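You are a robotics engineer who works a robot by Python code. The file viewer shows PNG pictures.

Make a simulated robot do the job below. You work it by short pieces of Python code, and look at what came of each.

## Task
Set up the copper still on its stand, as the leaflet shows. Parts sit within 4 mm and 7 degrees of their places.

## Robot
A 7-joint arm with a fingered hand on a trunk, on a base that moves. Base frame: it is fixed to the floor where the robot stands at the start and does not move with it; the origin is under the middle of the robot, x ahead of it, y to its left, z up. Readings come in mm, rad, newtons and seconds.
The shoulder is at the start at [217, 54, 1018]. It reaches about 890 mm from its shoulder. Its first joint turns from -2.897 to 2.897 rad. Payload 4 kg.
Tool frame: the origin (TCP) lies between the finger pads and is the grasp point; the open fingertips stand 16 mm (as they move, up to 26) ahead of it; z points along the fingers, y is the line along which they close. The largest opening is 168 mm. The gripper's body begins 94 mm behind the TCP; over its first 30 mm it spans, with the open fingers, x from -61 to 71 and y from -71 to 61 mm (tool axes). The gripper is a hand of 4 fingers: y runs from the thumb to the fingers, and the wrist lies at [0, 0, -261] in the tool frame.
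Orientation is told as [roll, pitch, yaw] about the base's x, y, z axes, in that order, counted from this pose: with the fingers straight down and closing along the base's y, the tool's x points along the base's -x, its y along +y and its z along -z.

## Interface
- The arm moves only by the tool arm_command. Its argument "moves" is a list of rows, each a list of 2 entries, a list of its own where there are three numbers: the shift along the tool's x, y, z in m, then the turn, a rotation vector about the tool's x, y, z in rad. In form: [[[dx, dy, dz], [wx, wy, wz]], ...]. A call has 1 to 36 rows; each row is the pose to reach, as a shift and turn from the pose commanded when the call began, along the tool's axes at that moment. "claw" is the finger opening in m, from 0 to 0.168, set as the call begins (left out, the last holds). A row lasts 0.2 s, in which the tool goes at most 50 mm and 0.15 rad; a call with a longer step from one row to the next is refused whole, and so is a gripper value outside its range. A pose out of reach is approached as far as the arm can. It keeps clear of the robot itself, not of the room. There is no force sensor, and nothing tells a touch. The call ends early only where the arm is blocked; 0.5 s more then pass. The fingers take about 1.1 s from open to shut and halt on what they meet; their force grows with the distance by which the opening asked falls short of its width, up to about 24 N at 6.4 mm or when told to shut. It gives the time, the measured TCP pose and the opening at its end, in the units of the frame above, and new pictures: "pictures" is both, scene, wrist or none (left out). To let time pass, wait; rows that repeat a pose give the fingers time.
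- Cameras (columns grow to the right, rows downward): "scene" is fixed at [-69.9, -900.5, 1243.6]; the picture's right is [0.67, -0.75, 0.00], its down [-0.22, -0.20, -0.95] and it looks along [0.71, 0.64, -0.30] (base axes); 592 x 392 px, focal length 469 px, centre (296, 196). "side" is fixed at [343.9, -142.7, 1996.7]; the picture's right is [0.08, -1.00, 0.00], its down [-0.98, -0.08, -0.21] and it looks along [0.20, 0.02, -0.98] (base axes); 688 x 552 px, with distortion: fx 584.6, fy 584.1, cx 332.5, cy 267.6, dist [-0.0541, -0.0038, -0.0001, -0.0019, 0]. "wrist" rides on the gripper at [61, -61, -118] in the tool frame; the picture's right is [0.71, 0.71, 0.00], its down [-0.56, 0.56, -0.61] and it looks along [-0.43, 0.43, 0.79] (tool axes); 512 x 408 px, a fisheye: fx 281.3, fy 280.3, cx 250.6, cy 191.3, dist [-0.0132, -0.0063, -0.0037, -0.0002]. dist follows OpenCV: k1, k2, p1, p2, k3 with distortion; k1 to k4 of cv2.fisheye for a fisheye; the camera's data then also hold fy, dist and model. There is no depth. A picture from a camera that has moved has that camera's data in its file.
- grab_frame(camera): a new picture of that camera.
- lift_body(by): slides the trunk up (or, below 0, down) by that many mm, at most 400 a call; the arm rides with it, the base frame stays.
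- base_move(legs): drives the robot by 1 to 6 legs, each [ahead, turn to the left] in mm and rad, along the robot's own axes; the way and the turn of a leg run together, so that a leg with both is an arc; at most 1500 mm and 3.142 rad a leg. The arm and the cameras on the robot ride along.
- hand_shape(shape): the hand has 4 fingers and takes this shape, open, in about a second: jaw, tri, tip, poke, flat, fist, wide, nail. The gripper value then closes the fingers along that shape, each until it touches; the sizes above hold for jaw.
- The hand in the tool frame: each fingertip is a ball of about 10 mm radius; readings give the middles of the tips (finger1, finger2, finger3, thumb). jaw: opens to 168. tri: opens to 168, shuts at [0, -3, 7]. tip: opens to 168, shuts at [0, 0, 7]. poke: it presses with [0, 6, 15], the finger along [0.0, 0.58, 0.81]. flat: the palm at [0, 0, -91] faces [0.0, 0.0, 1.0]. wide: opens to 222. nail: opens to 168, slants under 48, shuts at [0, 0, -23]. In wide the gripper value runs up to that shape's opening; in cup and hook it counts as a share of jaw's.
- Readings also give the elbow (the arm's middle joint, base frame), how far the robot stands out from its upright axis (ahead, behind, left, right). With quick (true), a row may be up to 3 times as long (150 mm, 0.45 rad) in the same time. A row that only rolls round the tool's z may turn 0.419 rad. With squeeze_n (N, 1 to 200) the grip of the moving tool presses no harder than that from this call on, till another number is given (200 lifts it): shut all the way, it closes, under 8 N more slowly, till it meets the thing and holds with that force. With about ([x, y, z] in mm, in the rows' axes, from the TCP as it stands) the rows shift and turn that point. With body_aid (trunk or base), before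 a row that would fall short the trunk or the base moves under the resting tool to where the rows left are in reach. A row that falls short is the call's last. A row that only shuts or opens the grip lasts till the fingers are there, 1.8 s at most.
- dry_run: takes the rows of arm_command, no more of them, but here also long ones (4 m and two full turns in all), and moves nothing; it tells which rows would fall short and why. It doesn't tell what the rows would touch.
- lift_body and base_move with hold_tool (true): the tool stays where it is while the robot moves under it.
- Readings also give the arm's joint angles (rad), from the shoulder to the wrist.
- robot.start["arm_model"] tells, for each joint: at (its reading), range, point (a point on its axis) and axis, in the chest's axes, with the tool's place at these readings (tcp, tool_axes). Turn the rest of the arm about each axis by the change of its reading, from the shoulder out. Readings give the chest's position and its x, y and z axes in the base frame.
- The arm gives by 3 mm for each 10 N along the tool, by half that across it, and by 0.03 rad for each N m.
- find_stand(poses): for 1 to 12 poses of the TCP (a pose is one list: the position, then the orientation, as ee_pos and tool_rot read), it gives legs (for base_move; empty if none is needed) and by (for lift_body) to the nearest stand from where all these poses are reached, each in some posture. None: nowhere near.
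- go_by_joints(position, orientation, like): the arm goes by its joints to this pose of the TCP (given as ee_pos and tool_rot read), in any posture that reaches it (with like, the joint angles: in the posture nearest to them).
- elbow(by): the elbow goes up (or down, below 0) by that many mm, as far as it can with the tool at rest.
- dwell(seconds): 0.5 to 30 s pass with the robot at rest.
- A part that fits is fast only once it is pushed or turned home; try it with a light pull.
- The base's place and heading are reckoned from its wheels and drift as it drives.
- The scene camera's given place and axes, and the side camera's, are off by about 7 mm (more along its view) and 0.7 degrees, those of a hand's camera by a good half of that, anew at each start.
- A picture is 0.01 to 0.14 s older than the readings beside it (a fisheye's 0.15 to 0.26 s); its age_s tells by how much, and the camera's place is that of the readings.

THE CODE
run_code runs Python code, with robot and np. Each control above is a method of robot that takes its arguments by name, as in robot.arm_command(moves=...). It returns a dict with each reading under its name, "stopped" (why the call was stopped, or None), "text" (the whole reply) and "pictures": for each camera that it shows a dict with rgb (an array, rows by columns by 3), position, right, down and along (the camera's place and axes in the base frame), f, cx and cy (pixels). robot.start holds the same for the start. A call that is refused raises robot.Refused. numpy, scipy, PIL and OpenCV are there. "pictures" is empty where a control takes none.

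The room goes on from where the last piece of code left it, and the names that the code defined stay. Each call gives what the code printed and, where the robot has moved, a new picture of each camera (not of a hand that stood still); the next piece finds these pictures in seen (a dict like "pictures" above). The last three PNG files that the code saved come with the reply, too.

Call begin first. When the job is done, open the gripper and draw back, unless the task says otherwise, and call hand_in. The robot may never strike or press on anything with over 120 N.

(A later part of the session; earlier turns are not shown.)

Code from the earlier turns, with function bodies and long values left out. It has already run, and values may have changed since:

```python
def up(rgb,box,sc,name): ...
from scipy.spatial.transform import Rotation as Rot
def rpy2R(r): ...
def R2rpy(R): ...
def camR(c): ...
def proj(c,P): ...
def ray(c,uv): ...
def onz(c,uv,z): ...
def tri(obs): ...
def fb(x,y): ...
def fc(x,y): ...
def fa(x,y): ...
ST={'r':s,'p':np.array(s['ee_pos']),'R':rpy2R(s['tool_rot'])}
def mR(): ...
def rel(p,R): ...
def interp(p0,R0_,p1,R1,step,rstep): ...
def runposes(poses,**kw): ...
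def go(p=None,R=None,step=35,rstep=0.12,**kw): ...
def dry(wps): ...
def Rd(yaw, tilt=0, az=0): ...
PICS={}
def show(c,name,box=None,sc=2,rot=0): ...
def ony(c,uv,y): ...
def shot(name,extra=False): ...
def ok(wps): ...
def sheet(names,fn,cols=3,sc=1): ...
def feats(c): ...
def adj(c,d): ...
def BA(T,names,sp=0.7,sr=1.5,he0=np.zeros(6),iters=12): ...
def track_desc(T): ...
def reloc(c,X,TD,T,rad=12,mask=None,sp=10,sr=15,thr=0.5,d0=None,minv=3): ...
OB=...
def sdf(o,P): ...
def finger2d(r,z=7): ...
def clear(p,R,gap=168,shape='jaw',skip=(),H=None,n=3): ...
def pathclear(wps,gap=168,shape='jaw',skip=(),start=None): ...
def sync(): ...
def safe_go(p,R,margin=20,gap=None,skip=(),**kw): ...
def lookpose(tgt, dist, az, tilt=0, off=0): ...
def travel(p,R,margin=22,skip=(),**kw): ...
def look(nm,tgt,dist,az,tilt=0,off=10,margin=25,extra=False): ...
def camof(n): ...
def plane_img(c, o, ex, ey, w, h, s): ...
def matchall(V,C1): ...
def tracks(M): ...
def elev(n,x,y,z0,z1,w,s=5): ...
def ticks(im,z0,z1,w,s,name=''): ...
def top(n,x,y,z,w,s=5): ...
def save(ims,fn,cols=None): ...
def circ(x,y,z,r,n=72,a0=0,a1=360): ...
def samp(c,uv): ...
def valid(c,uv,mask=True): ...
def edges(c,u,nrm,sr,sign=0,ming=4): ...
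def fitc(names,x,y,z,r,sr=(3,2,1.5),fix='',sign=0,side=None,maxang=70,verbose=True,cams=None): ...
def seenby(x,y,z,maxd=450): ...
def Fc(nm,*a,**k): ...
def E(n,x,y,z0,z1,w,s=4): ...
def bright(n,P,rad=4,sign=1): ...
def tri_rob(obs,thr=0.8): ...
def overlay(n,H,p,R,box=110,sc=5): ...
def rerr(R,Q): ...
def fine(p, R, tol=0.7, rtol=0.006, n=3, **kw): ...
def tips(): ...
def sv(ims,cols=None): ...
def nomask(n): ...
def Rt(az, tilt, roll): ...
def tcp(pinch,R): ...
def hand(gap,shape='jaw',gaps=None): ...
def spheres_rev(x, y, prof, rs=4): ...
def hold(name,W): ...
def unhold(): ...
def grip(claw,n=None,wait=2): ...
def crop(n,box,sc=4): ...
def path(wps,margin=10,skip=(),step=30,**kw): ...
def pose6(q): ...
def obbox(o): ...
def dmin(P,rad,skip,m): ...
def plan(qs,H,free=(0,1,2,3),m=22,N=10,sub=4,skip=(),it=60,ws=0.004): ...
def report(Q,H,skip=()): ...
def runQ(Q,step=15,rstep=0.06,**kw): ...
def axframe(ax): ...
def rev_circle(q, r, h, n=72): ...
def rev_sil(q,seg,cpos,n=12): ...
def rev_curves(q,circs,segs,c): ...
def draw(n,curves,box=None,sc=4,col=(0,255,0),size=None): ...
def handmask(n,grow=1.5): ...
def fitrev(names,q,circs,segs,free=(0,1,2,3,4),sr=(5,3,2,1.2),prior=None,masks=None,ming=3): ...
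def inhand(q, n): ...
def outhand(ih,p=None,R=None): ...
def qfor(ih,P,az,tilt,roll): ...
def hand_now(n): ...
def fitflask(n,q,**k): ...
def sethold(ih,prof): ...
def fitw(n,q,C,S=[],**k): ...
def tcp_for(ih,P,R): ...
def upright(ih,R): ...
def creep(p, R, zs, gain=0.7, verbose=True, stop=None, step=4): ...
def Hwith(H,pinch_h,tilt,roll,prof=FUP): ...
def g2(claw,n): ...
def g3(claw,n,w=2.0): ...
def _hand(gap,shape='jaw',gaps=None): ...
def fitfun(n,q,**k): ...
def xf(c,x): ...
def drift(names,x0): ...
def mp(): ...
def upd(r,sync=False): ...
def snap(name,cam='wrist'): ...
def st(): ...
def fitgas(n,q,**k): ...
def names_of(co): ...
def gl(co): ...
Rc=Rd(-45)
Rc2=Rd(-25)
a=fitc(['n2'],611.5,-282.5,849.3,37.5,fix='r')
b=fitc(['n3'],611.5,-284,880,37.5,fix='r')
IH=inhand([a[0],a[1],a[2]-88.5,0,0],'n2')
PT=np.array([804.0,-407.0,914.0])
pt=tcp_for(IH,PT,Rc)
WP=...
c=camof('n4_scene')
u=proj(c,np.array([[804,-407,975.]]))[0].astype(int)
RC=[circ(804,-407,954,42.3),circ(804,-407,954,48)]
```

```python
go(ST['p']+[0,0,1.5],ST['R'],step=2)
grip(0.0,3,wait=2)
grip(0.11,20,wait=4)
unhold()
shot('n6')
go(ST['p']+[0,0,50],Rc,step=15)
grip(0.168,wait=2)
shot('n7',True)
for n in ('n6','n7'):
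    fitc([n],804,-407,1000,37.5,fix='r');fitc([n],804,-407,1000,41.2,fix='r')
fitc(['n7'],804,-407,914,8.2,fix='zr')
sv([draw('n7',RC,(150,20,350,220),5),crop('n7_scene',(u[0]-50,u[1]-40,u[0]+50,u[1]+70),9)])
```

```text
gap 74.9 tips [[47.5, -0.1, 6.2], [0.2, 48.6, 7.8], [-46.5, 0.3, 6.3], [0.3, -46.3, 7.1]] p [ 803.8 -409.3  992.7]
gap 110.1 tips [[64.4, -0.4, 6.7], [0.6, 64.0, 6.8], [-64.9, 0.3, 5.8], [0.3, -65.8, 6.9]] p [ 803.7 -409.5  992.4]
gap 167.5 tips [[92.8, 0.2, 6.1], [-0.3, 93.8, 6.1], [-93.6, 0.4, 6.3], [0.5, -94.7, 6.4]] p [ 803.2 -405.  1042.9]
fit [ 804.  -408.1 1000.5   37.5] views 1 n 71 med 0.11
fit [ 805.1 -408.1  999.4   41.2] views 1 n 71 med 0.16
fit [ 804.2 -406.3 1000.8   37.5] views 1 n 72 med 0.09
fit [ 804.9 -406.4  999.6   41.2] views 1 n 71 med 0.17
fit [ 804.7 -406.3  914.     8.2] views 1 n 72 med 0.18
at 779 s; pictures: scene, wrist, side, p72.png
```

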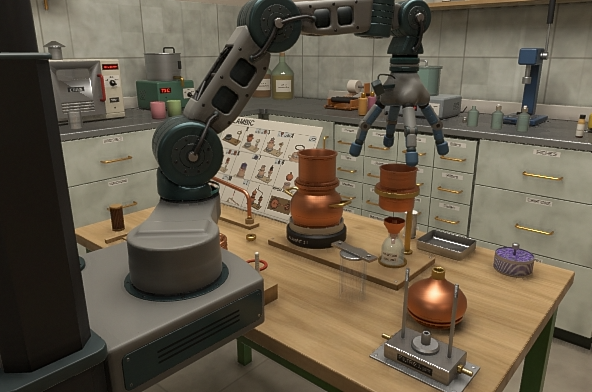

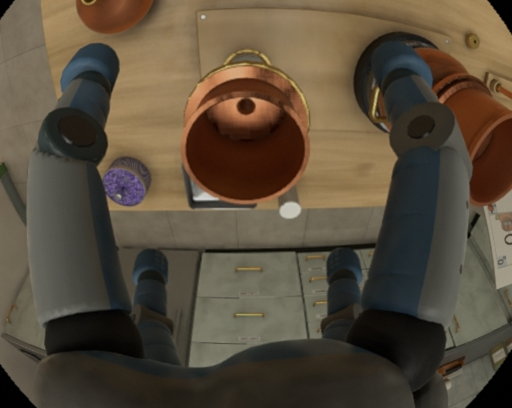

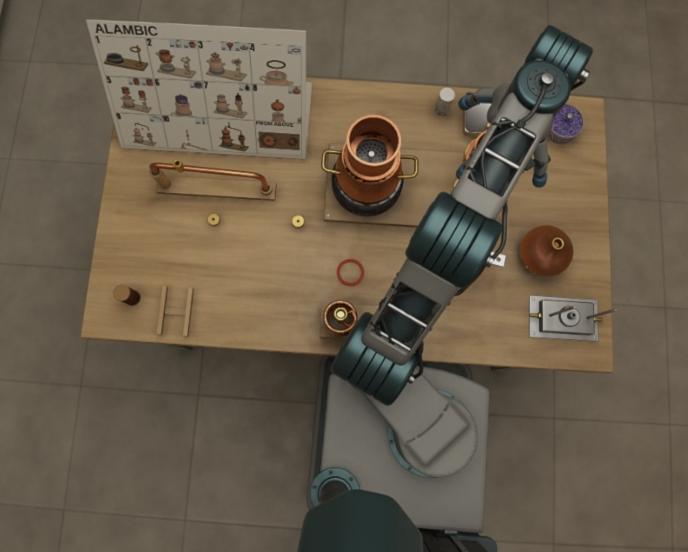

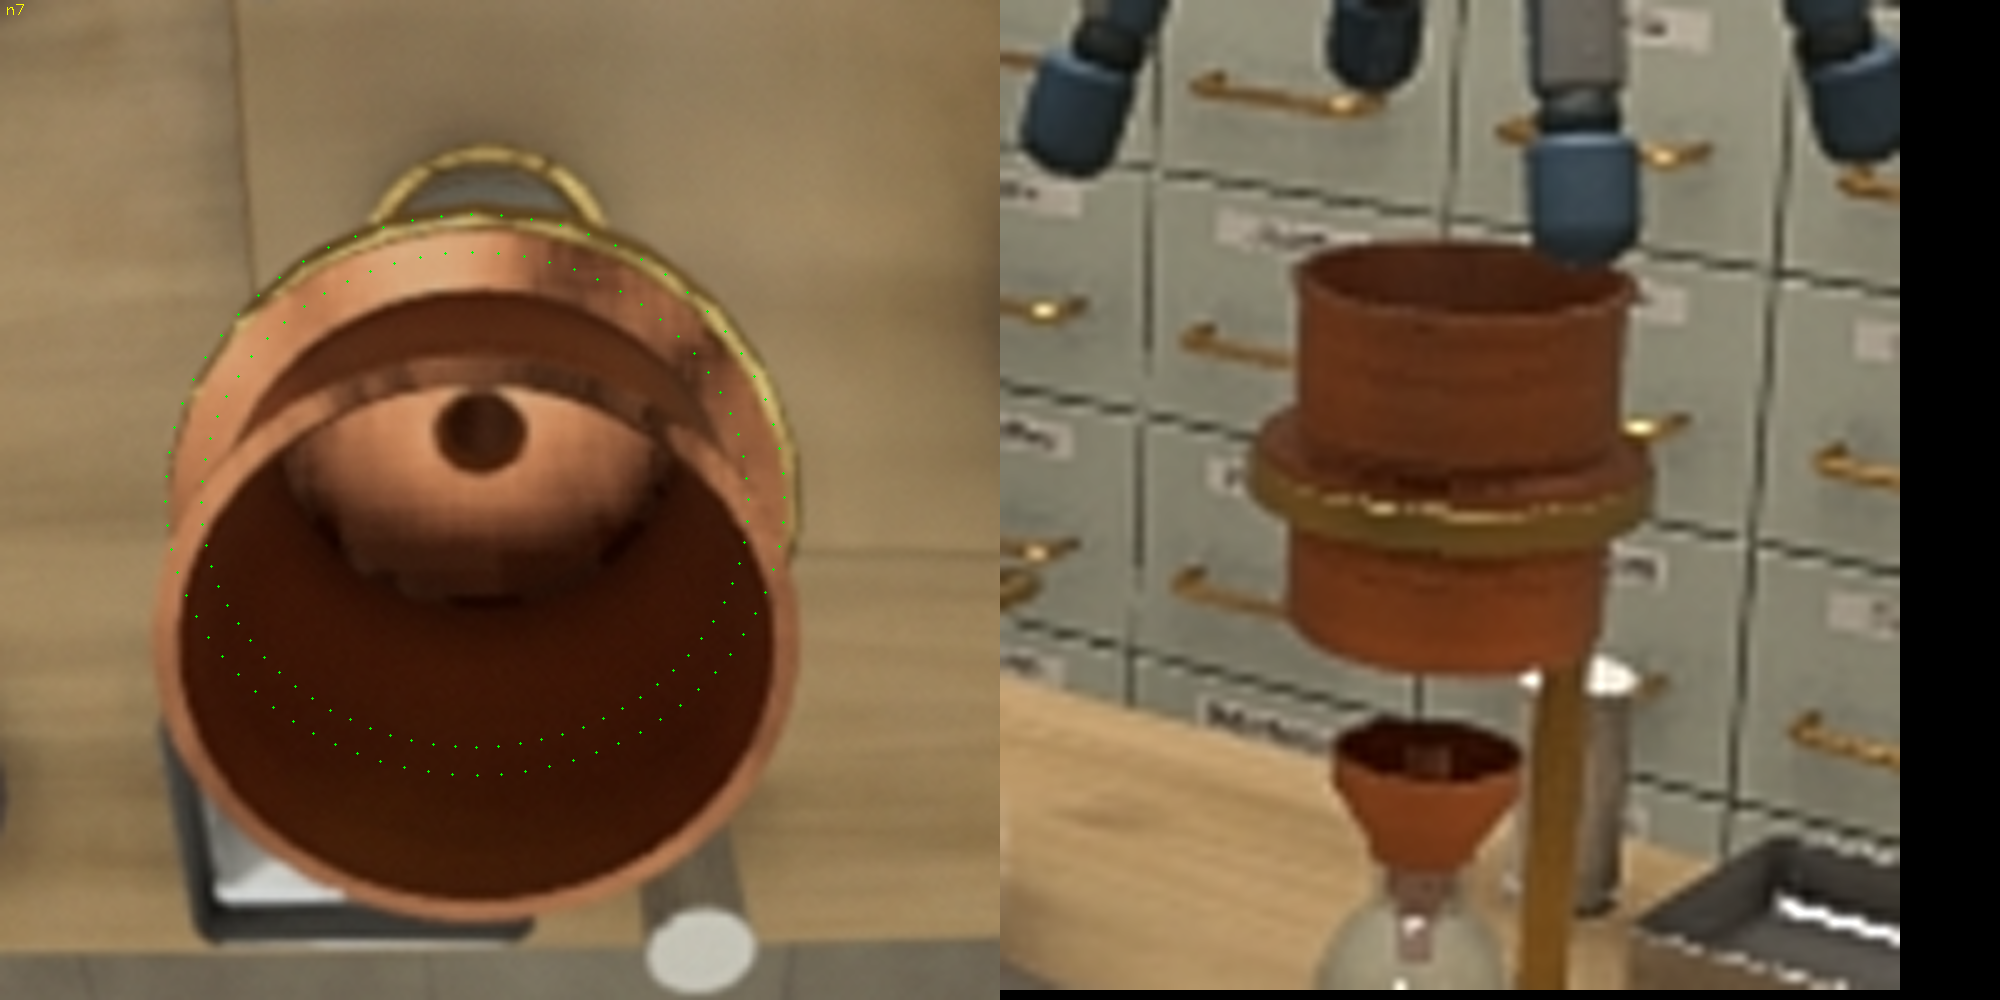

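```python
OB['cond']=[('cyl',804.3,-407.2,41.3,912,1000.5),('cyl',804.3,-407.2,47,952,959)]
azb=np.degrees(np.arctan2(-618+326,980-287));print(azb)
for tl in (0,5,8,12,16):
    Rb=Rd(-45+azb,tl,azb)
    pb=np.array([980,-618,819.])-7*Rb[:,2]
    print(tl,ok([(np.array([830,-500,1045.]),Rb),(np.array([900,-580,930.]),Rb),(pb-60*Rb[:,2],Rb),(pb,Rb),(pb+[0,0,60],Rb)])[1][:300],clear(pb,Rb,60,skip=('basket',)))
```

```text
-22.848437323951643
0 would fall short: row 3, 4, 5 (row 3: the arm can't take that pose from this posture; short by 43.0 mm and 0.0 rad; no clear posture reaches the last pose from here; it does with the base 100.0 mm ahead and 0.0 to the left; it does with the tool turned by [-0.105, -0.244, 0.0] rad about the base axe [(35.2, 'tray', 'f1n'), (47.5, 'table', 'f1t'), (121.0, 'board', 'f1n')]
5 would fall short: row 3, 4, 5 (row 3: the arm can't take that pose from this posture; short by 8.0 mm and 0.0 rad; no clear posture reaches the last pose from here; it does with the base 100.0 mm ahead and 0.0 to the left; it does with the tool turned by [0.105, -0.244, 0.017] rad about the base axe [(33.1, 'tray', 'f1n'), (45.1, 'table', 'f1t'), (120.0, 'board', 'f1n')]
8 every row is in reach
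fingertips at the last pose, as now bent (base frame): [[950.0, -533.0, 872.0], [1070.0, -584.0, 889.0], [1018.0, -705.0, 889.0], [897.0, -655.0, 871.0]] [(31.9, 'tray', 'f1n'), (43.6, 'table', 'f1t'), (117.0, 'ring', 'cam')]
12 every row is in reach
fingertips at the last pose, as now bent (base frame): [[950.0, -534.0, 867.0], [1070.0, -584.0, 894.0], [1018.0, -705.0, 894.0], [898.0, -655.0, 866.0]] [(30.4, 'tray', 'f1n'), (41.7, 'table', 'f1t'), (111.7, 'ring', 'cam')]
16 every row is in reach
fingertips at the last pose, as now bent (base frame): [[951.0, -534.0, 863.0], [1069.0, -583.0, 898.0], [1016.0, -705.0, 898.0], [899.0, -656.0, 861.0]] [(29.0, 'tray', 'f1n'), (39.8, 'table', 'f1t'), (107.6, 'ring', 'cam')]
at 779 s; pictures: scene, wrist, side
```

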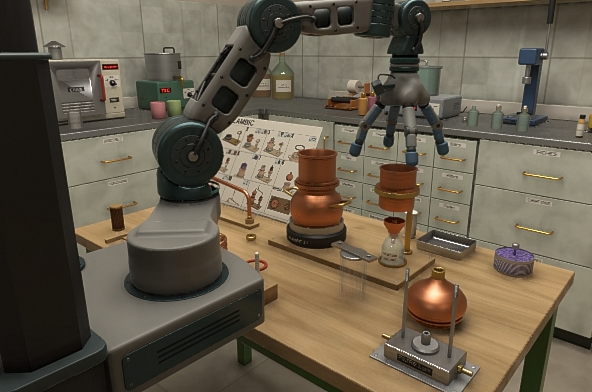

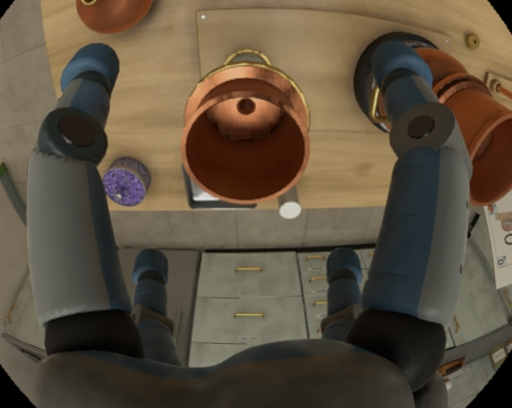

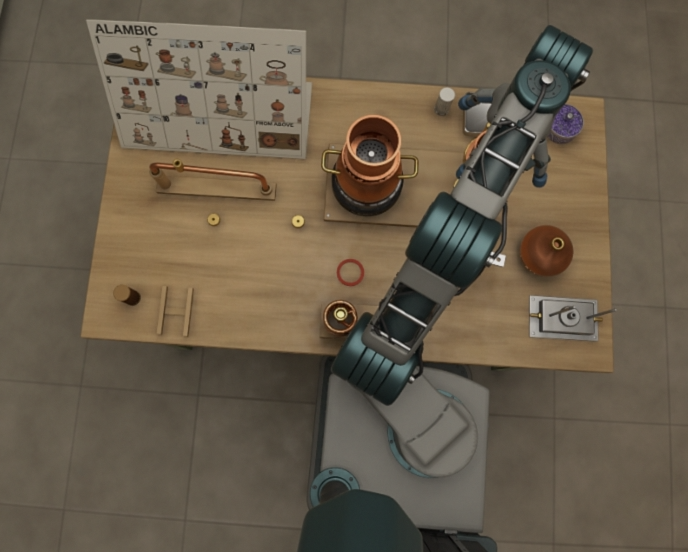

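```python
Rb=Rd(-45+azb,12,azb)
tg=np.array([980,-618,805.])
path([(np.array([803,-420,1060.]),Rc),(np.array([830,-560,1045.]),Rb),(np.array([900,-600,930.]),Rb)],margin=20)
print(ST['r']['joint angles'],ST['r']['elbow'],ST['r']['trunk travel left (down, up)'])
for i,(az,tl,d) in enumerate(((azb,25,190),(azb-40,15,190),(azb,12,175))):
    p_,R_=lookpose(tg,d,az,tl,0)
    print(p_,clear(p_,R_),ok([(p_,R_)])[0])
    if ok([(p_,R_)])[0]:
        path([(p_,R_)],margin=8);shot(f'o{i}',i==2);print(ST['r']['joint angles'],ST['r']['elbow'])
sv([crop(f'o{i}',(160,100,340,280),4) for i in range(3) if f'o{i}' in PICS])
```

```text
clear (19.0, 'cond', 'f1t', [826.0, -537.0, 1048.0])
Traceback (most recent call last):
  File "code122", line 3, in <module>
    path([(np.array([803,-420,1060.]),Rc),(np.array([830,-560,1045.]),Rb),(np.array([900,-600,930.]),Rb)],margin=20)
    ~~~~^^^^^^^^^^^^^^^^^^^^^^^^^^^^^^^^^^^^^^^^^^^^^^^^^^^^^^^^^^^^^^^^^^^^^^^^^^^^^^^^^^^^^^^^^^^^^^^^^^^^^^^^^^^^
  File "code31", line 5, in path
    if w[0]<margin: raise RuntimeError('too close')
                    ^^^^^^^^^^^^^^^^^^^^^^^^^^^^^^^
RuntimeError: too close
at 779 s; pictures: none, as the robot has not moved
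```

```python
path([(np.array([803,-420,1075.]),Rc),(np.array([830,-590,1060.]),Rb),(np.array([900,-610,930.]),Rb)],margin=25)
print(ST['r']['joint angles'],ST['r']['elbow'],ST['r']['trunk travel left (down, up)'])
for i,(az,tl,d) in enumerate(((azb,25,190),(azb-40,15,190),(azb,12,175))):
    p_,R_=lookpose(tg,d,az,tl,0)
    print(p_,clear(p_,R_),ok([(p_,R_)])[0])
    if ok([(p_,R_)])[0] and pathclear([(p_,R_)],168,'jaw',())[0]>10:
        path([(p_,R_)],margin=10);shot(f'o{i}',i==2);print(ST['r']['joint angles'],ST['r']['elbow'])
sv([crop(f'o{i}',(160,100,340,280),4) for i in range(3) if f'o{i}' in PICS] or [crop('n7',(0,0,50,50),1)])
```

```text
clear (38.8, 'cond', 'f1t', [821.0, -533.0, 1065.0])
[-0.209, 0.852, 0.805, 1.049, -0.105, 1.086, -0.942] [623.6, -424.4, 1230.7] [-559.0, 31.0]
[ 942.1 -602.   821.1] [(14.2, 'tray', 'f1t'), (15.3, 'table', 'f1t'), (38.5, 'board', 'f1n')] True
clear (14.1, 'tray', 'f1t', [942.0, -602.0, 821.0])
[-0.393, 1.033, 0.998, 1.175, -0.122, 0.536, -0.953] [636.4, -407.5, 1188.1]
[ 962.8 -584.5  828. ] [(7.6, 'tray', 'f1t'), (32.6, 'table', 'f1t'), (39.4, 'basket', 'f2t')] True
[ 957.  -608.3  820.2] [(10.2, 'tray', 'f1t'), (28.1, 'table', 'f1t'), (35.9, 'basket', 'f3t')] True
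clear (10.2, 'tray', 'f1t', [957.0, -608.0, 820.0])
[-0.096, 0.639, 1.145, 0.824, -0.054, 0.963, -0.888] [673.7, -444.9, 1153.3]
at 787 s; pictures: scene, wrist, side, p73.png
```

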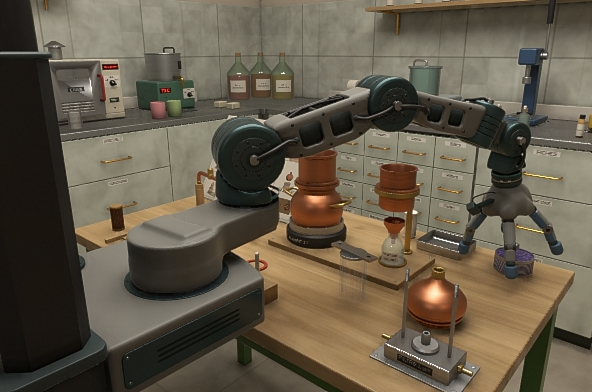

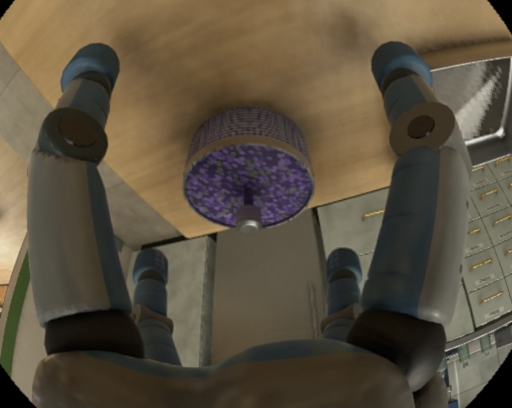

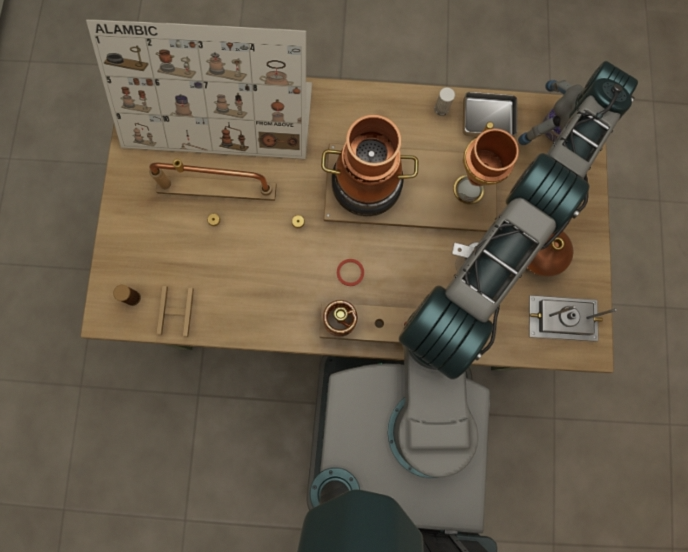

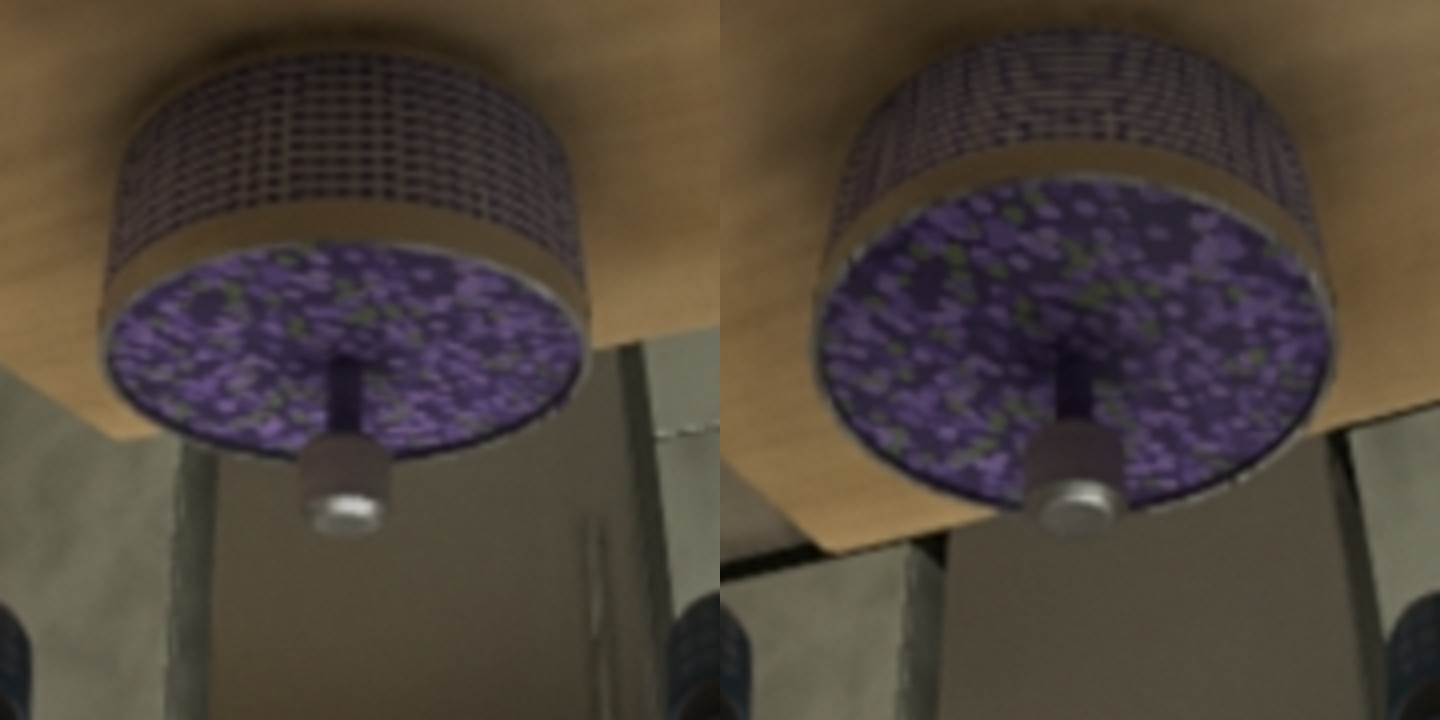

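```python
go(ST['p']+[0,-5,45],ST['R'])
R_=Rd(-45+azb-50,12,azb);p_=np.array([968,-600,862.])
path([(p_,R_)],margin=15);shot('o3')
R_=Rd(-45+azb,12,azb);p_=np.array([968,-615,862.])
path([(p_,R_)],margin=15);shot('o4')
NB=['o0','o2','o3','o4']
a=fitc(NB,980,-618,799,40.5)
sv([E(n,a[0],a[1],755,835,110,5) for n in NB],2)
```

```text
clear (49.6, 'tray', 'f1t', [958.0, -612.0, 865.0])
clear (45.1, 'tray', 'f1t', [968.0, -615.0, 862.0])
fit [ 980.  -617.6  799.9   39.3] views 4 n 277 med 0.37
at 793 s; pictures: scene, wrist, side, p74.png
```

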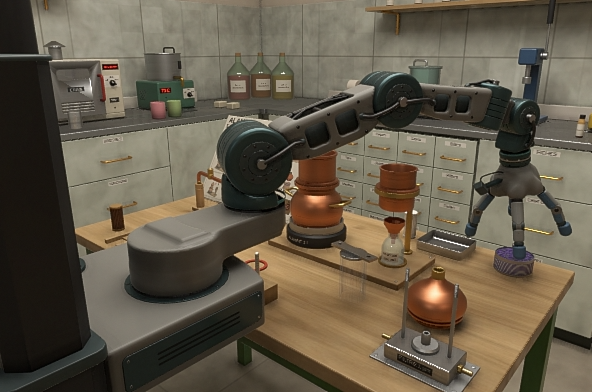

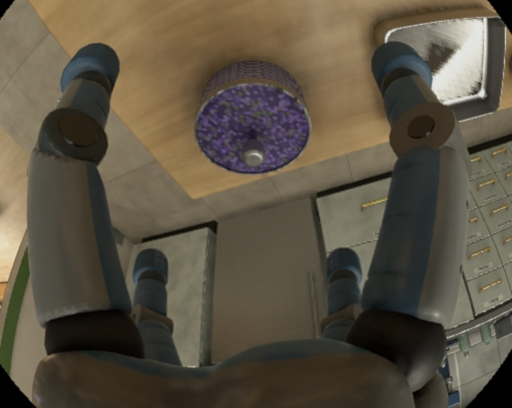

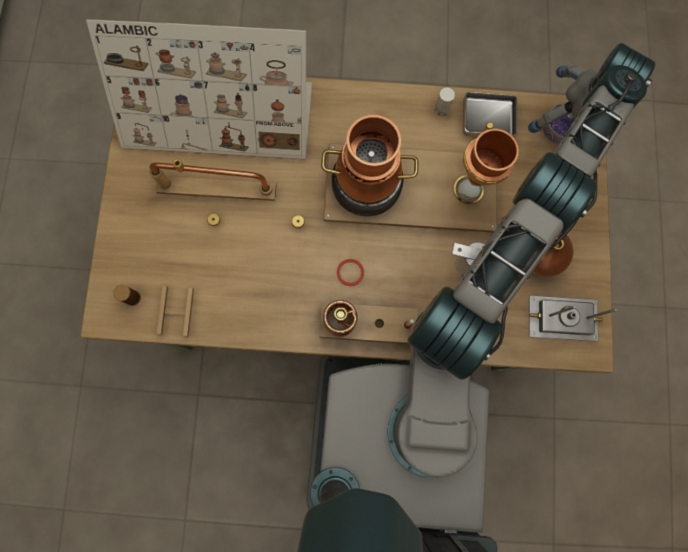

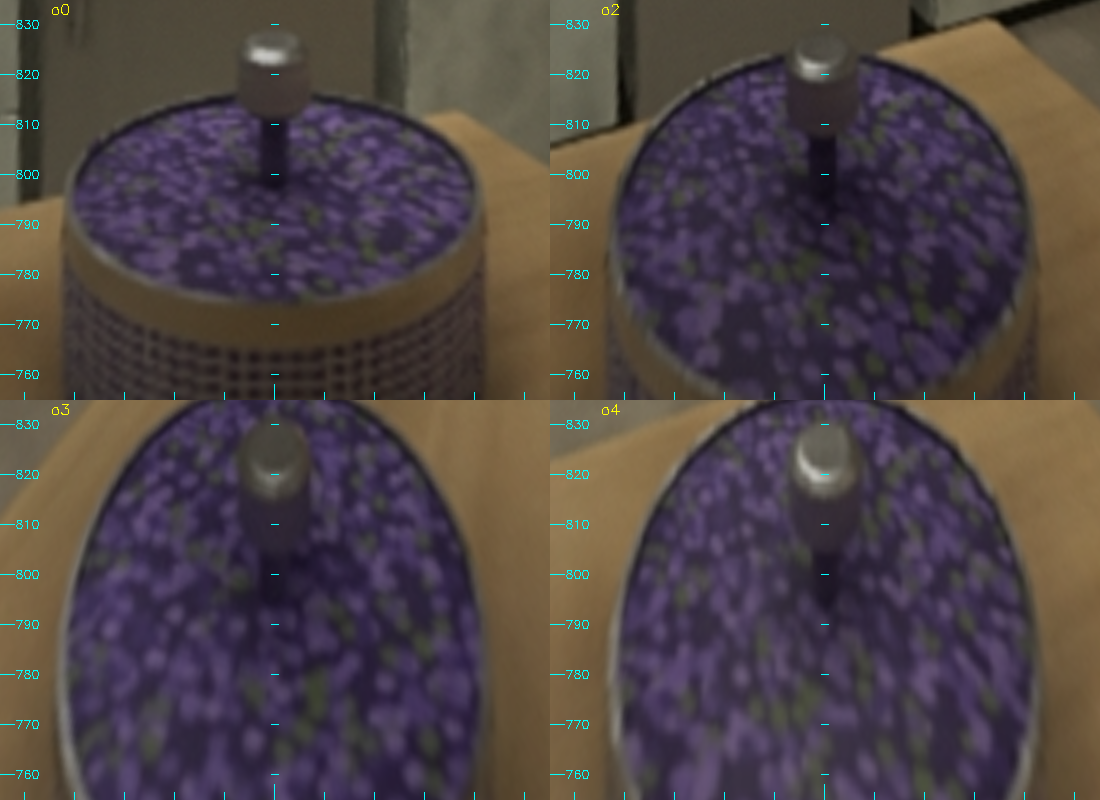

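```python
Rb=Rd(-45+azb,10,azb)
kb=np.array([980,-617.8,818.8]);pb=kb-7*Rb[:,2]
print(pb,ok([(pb+[0,0,35],Rb),(pb,Rb),(pb+[0,0,30],Rb)])[0])
grip(0.05,wait=4)
go(pb+[0,0,35],Rb)
creep(pb,Rb,pb[2]+np.array([20,10,4,1,0]),gain=0.6,step=8)
print(mp()-pb,ST['r']['joint angles'])
shot('o5',True)
sv([crop('o5',(130,80,370,300),4)])
```

```text
[ 978.9 -617.3  825.7] True
gap 49.2 tips [[33.7, 1.0, 8.0], [-0.1, 33.6, 7.9], [-33.8, 0.1, 6.8], [-0.6, -34.1, 7.6]] p [ 967.7 -617.1  862.4]
z 845.7 lag 2.5 exy [ 0.3 -0.2] rot [ 0.6  1.4 -3.3] tipz [8.  7.9 7.1 6.6] gap 49.7
z 835.7 lag 0.7 exy [-0.8 -0.1] rot [ 0.6  1.4 -3.3] tipz [8.  7.9 7.1 6.6] gap 49.7
z 829.7 lag 0.5 exy [0.8 0.9] rot [ 0.6  1.4 -3.3] tipz [8.  7.9 7.1 6.6] gap 49.7
z 826.7 lag 0.2 exy [0.6 1.3] rot [ 0.6  1.4 -3.3] tipz [8.  7.9 7.1 6.6] gap 49.7
z 825.7 lag 1.8 exy [-0.8  0.1] rot [ 0.6  1.4 -3.3] tipz [8.  7.9 7.1 6.6] gap 49.7
[-0.8  0.1  1.8] [0.131, 0.342, 1.251, 0.571, -0.038, 1.147, -0.829]
at 800 s; pictures: scene, wrist, side, p75.png
```

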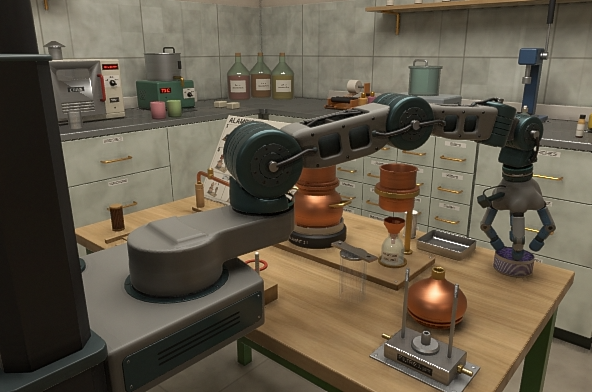

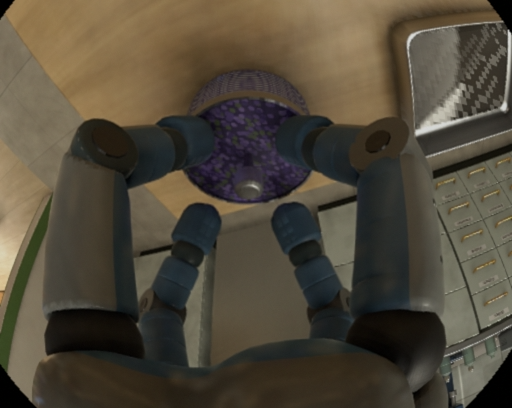

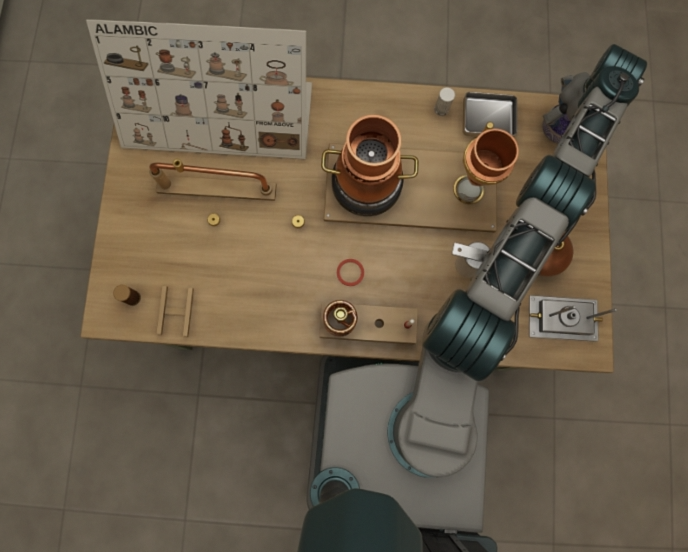

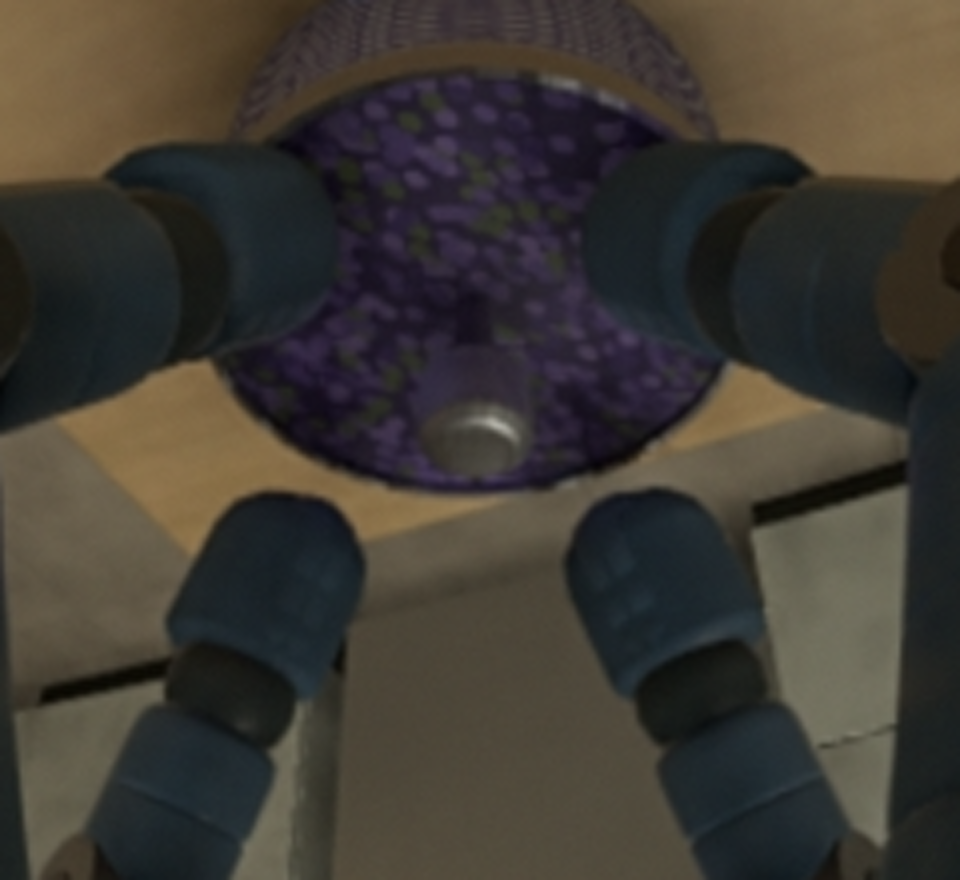

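```python
go(ST['p']+[0.3,0.3,-2.2],ST['R'],step=2);print(mp()-pb)
grip(0.0,5,wait=6)
shot('o6')
grip(0.0,12,wait=3)
shot('o7')
go(ST['p']+[0,0,8],ST['R'],step=3);print(mp(),tips())
go(ST['p']+[-4,2,14],ST['R'],step=5);print(mp(),tips())
shot('o8',True)
sv([crop(n,(160,50,340,250),4) for n in ('o6','o7','o8')])
```

```text
[ 1.7 -1.  -0.5]
gap 11.5 tips [[15.9, -0.8, 7.4], [0.0, 14.9, 7.2], [-12.8, 0.2, 6.9], [-0.1, -14.8, 5.6]] p [ 980.4 -618.5  825.1]
gap 10.8 tips [[15.9, -0.8, 7.4], [-0.6, 15.0, 5.8], [-12.8, 0.2, 6.9], [-0.5, -14.2, 6.1]] p [ 980.4 -618.5  825.2]
[ 978.5 -619.2  833.2] [[ 15.9  -0.8   7.4]
 [ -0.6  15.    5.8]
 [-12.8   0.2   6.9]
 [ -0.5 -14.2   6.1]]
[ 972.6 -617.2  845.5] [[ 15.9  -0.8   7.4]
 [ -0.6  15.    5.8]
 [-12.8   0.2   6.9]
 [ -0.5 -14.2   6.1]]
at 808 s; pictures: scene, wrist, side
```

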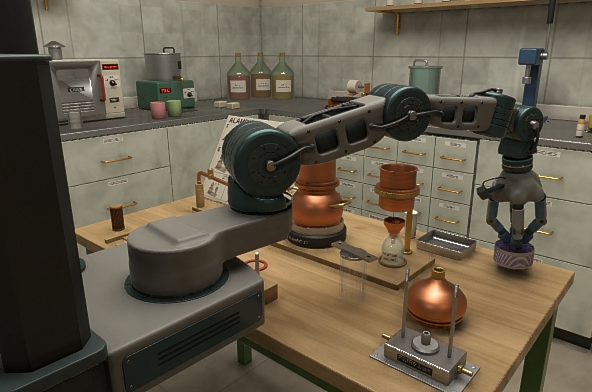

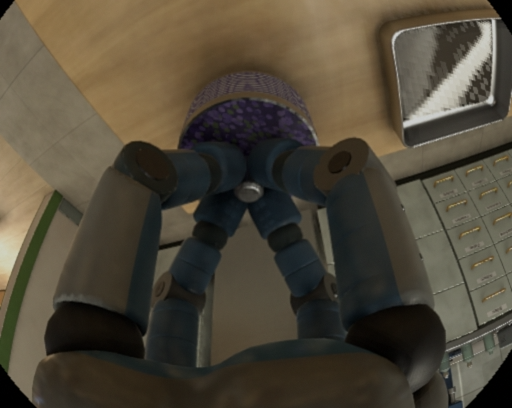

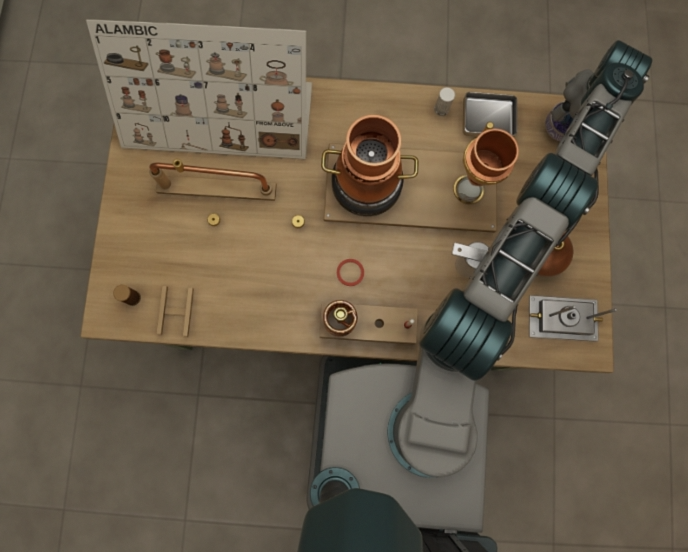

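```python
BKC=[(40.3,39.0)]
def bk(n,q): return rev_curves(q,[(40.3,39.0),(40.3,33),(7.3,62),(40.3,2)],[],camof(n))
qb=np.array([980,-617.6,761,0,0.])
IH=inhand(qb,'o6');print(IH)
ims=[]
for n in ('o6','o7','o8'):
    c=PICS[n];P=c['tp']+c['tR']@IH[0];ax=c['tR']@IH[1]
    qq=np.r_[P,np.degrees(np.arctan(ax[0]/ax[2])),np.degrees(np.arctan(ax[1]/ax[2]))]
    print(qq)
    ims.append(draw(n,bk(n,qq),(170,55,330,215),4))
sv(ims)
```

```text
(array([ 8.9, -7.8, 63. ]), array([-0.1,  0.1, -1. ]))
[ 980.  -617.6  761.     0.    -0. ]
[ 980.  -617.5  761.1    0.    -0. ]
[ 972.4 -616.1  781.    -0.1   -0.2]
at 808 s; pictures: p77.png
```

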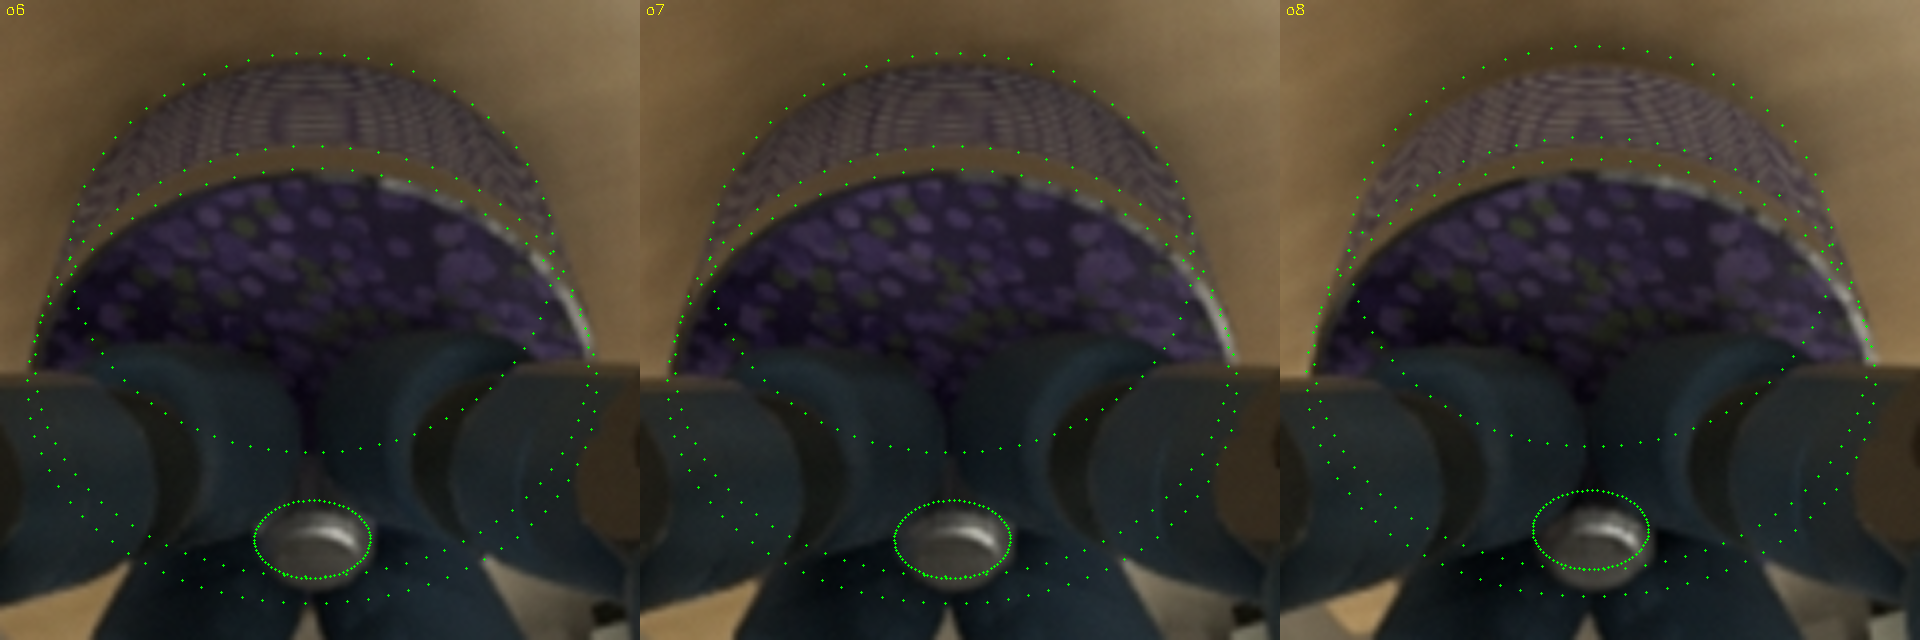

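```python
OB.pop('basket')
sethold(IH,[(40.5,4),(40.5,15),(40.5,26),(40.5,36),(25,4),(10,4)])
Rb2=upright(IH,Rd(-45+0,10,0))
PT=np.array([802.2,-180.9,944.]);pt=tcp_for(IH,PT,Rb2);print(pt)
Rm=Rot.from_rotvec([0,0,np.radians(-11)]).as_matrix()@Rb2
WP=[(np.array([930,-600,900.]),Rb),(np.array([850,-570,1060.]),Rb),(np.array([790,-500,1105.]),Rb),(np.array([770,-350,1105.]),Rm),(np.r_[pt[:2],1105],Rb2),(np.r_[pt[:2],pt[2]+75],Rb2)]
path(WP,margin=12,step=22)
fine(np.r_[pt[:2],pt[2]+75],Rb2)
print(mp(),tips(),ST['r']['joint angles'],outhand(IH))
shot('o9',True)
c=camof('o9_scene');u=proj(c,np.array([[802,-181,1010.]]))[0].astype(int)
CC=[circ(802.2,-180.9,1001,45.5),circ(802.2,-180.9,1001,50.2)]
sv([draw('o9',CC,(130,10,370,250),4),draw('o9_scene',CC,(u[0]-50,u[1]-50,u[0]+50,u[1]+50),9)])
```

```text
[ 803.  -181.7 1008.1]
clear (17.5, 'col', 'held', [803.0, -182.0, 1083.0])
[ 802.9 -181.5 1083.7] [[ 15.6   0.1   7.1]
 [ -0.4  14.3   5.8]
 [-13.7   0.7   5.9]
 [ -0.5 -14.2   6.1]] [-0.93, 0.894, 0.182, 1.464, -0.007, 1.325, -0.742] [ 802.  -180.2 1019.6    0.1   -0.4]
at 821 s; pictures: scene, wrist, side, p78.png
```

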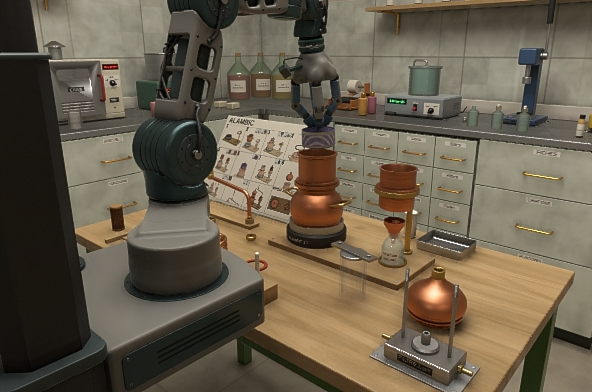

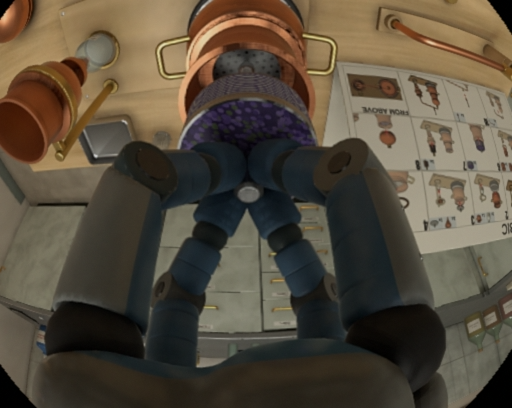

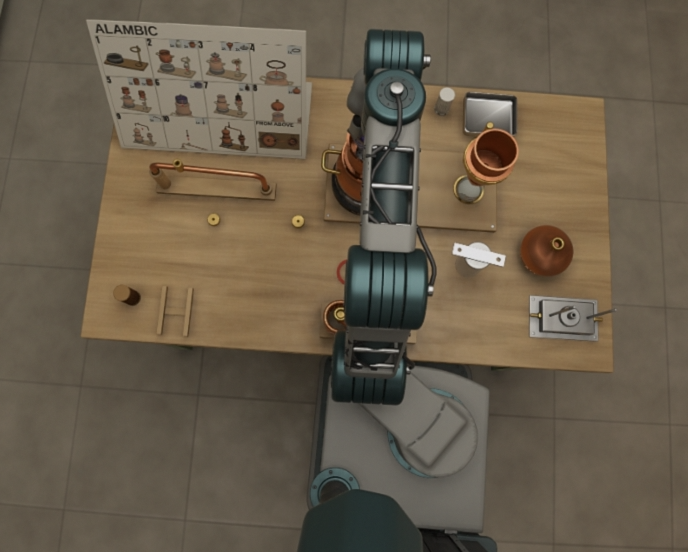

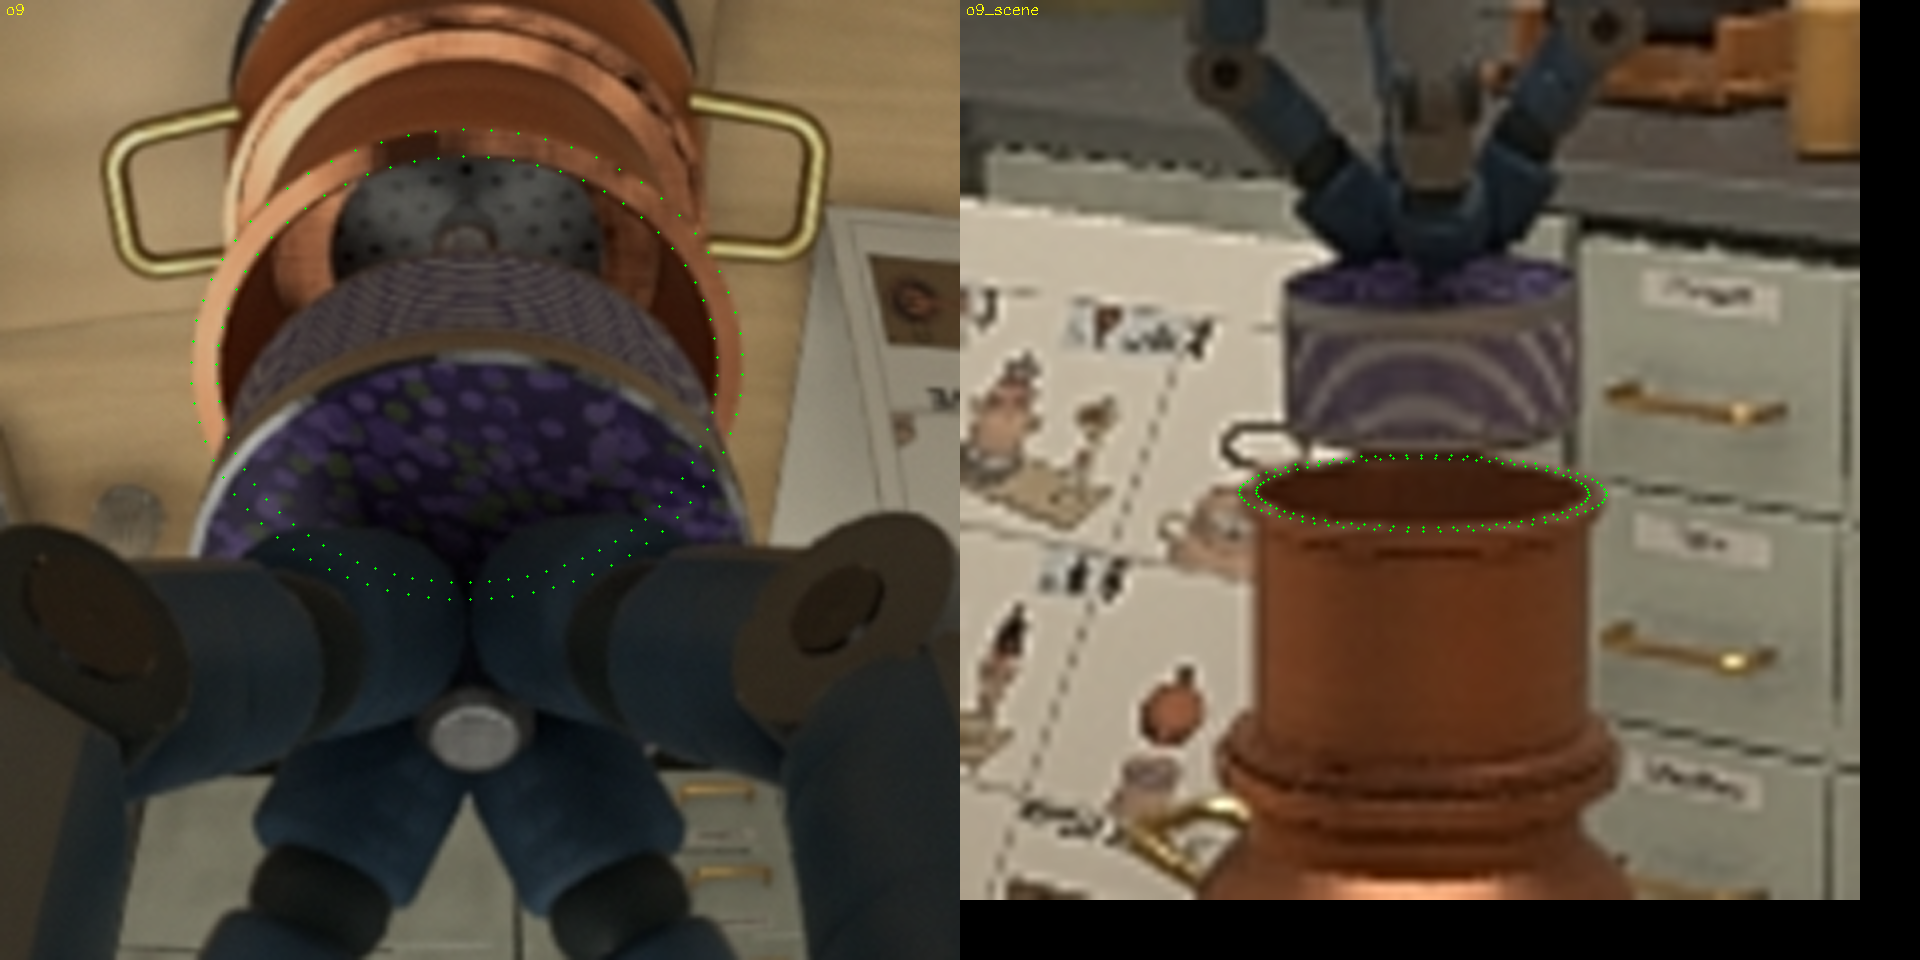

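```python
ns=['o9','o9_scene']
mk={m:handmask(m,-1) for m in ns}
q1=fitrev(ns,outhand(IH),[(39.3,39.0)],[((40.5,4),(40.5,38))],masks=mk,sr=(3,2,1.2),prior=[5,5,3,3,3])
q2=fitrev(['o9'],np.array([802.2,-180.9,1001,0,0]),[(45.5,0),(50.2,0)],[],free=(0,1),sr=(2,1.2))
q3=fitrev(['o9_scene'],np.array([802.2,-180.9,1001,0,0]),[],[((47.5,-55),(47.5,-10))],free=(0,1),sr=(2,1.2),masks=mk)
sv([draw('o9',rev_curves(q1,[(39.3,39.0),(40.3,2),(5.5,64)],[((40.5,4),(40.5,38))],camof('o9')),(170,55,330,215),5),draw('o9_scene',rev_curves(q1,[(39.3,39.0),(40.3,0)],[((40.5,4),(40.5,38))],camof('o9_scene')),(u[0]-35,u[1]-35,u[0]+35,u[1]+35),12)])
```

```text
pose [ 806.5 -181.  1019.4   -2.7    0.8] n 148 med 0.19
pose [ 801.9 -180.7 1001.     0.     0. ] n 96 med 0.28
pose [ 822.6 -164.  1001.     0.     0. ] n 26 med 0.08
at 821 s; pictures: p79.png
```

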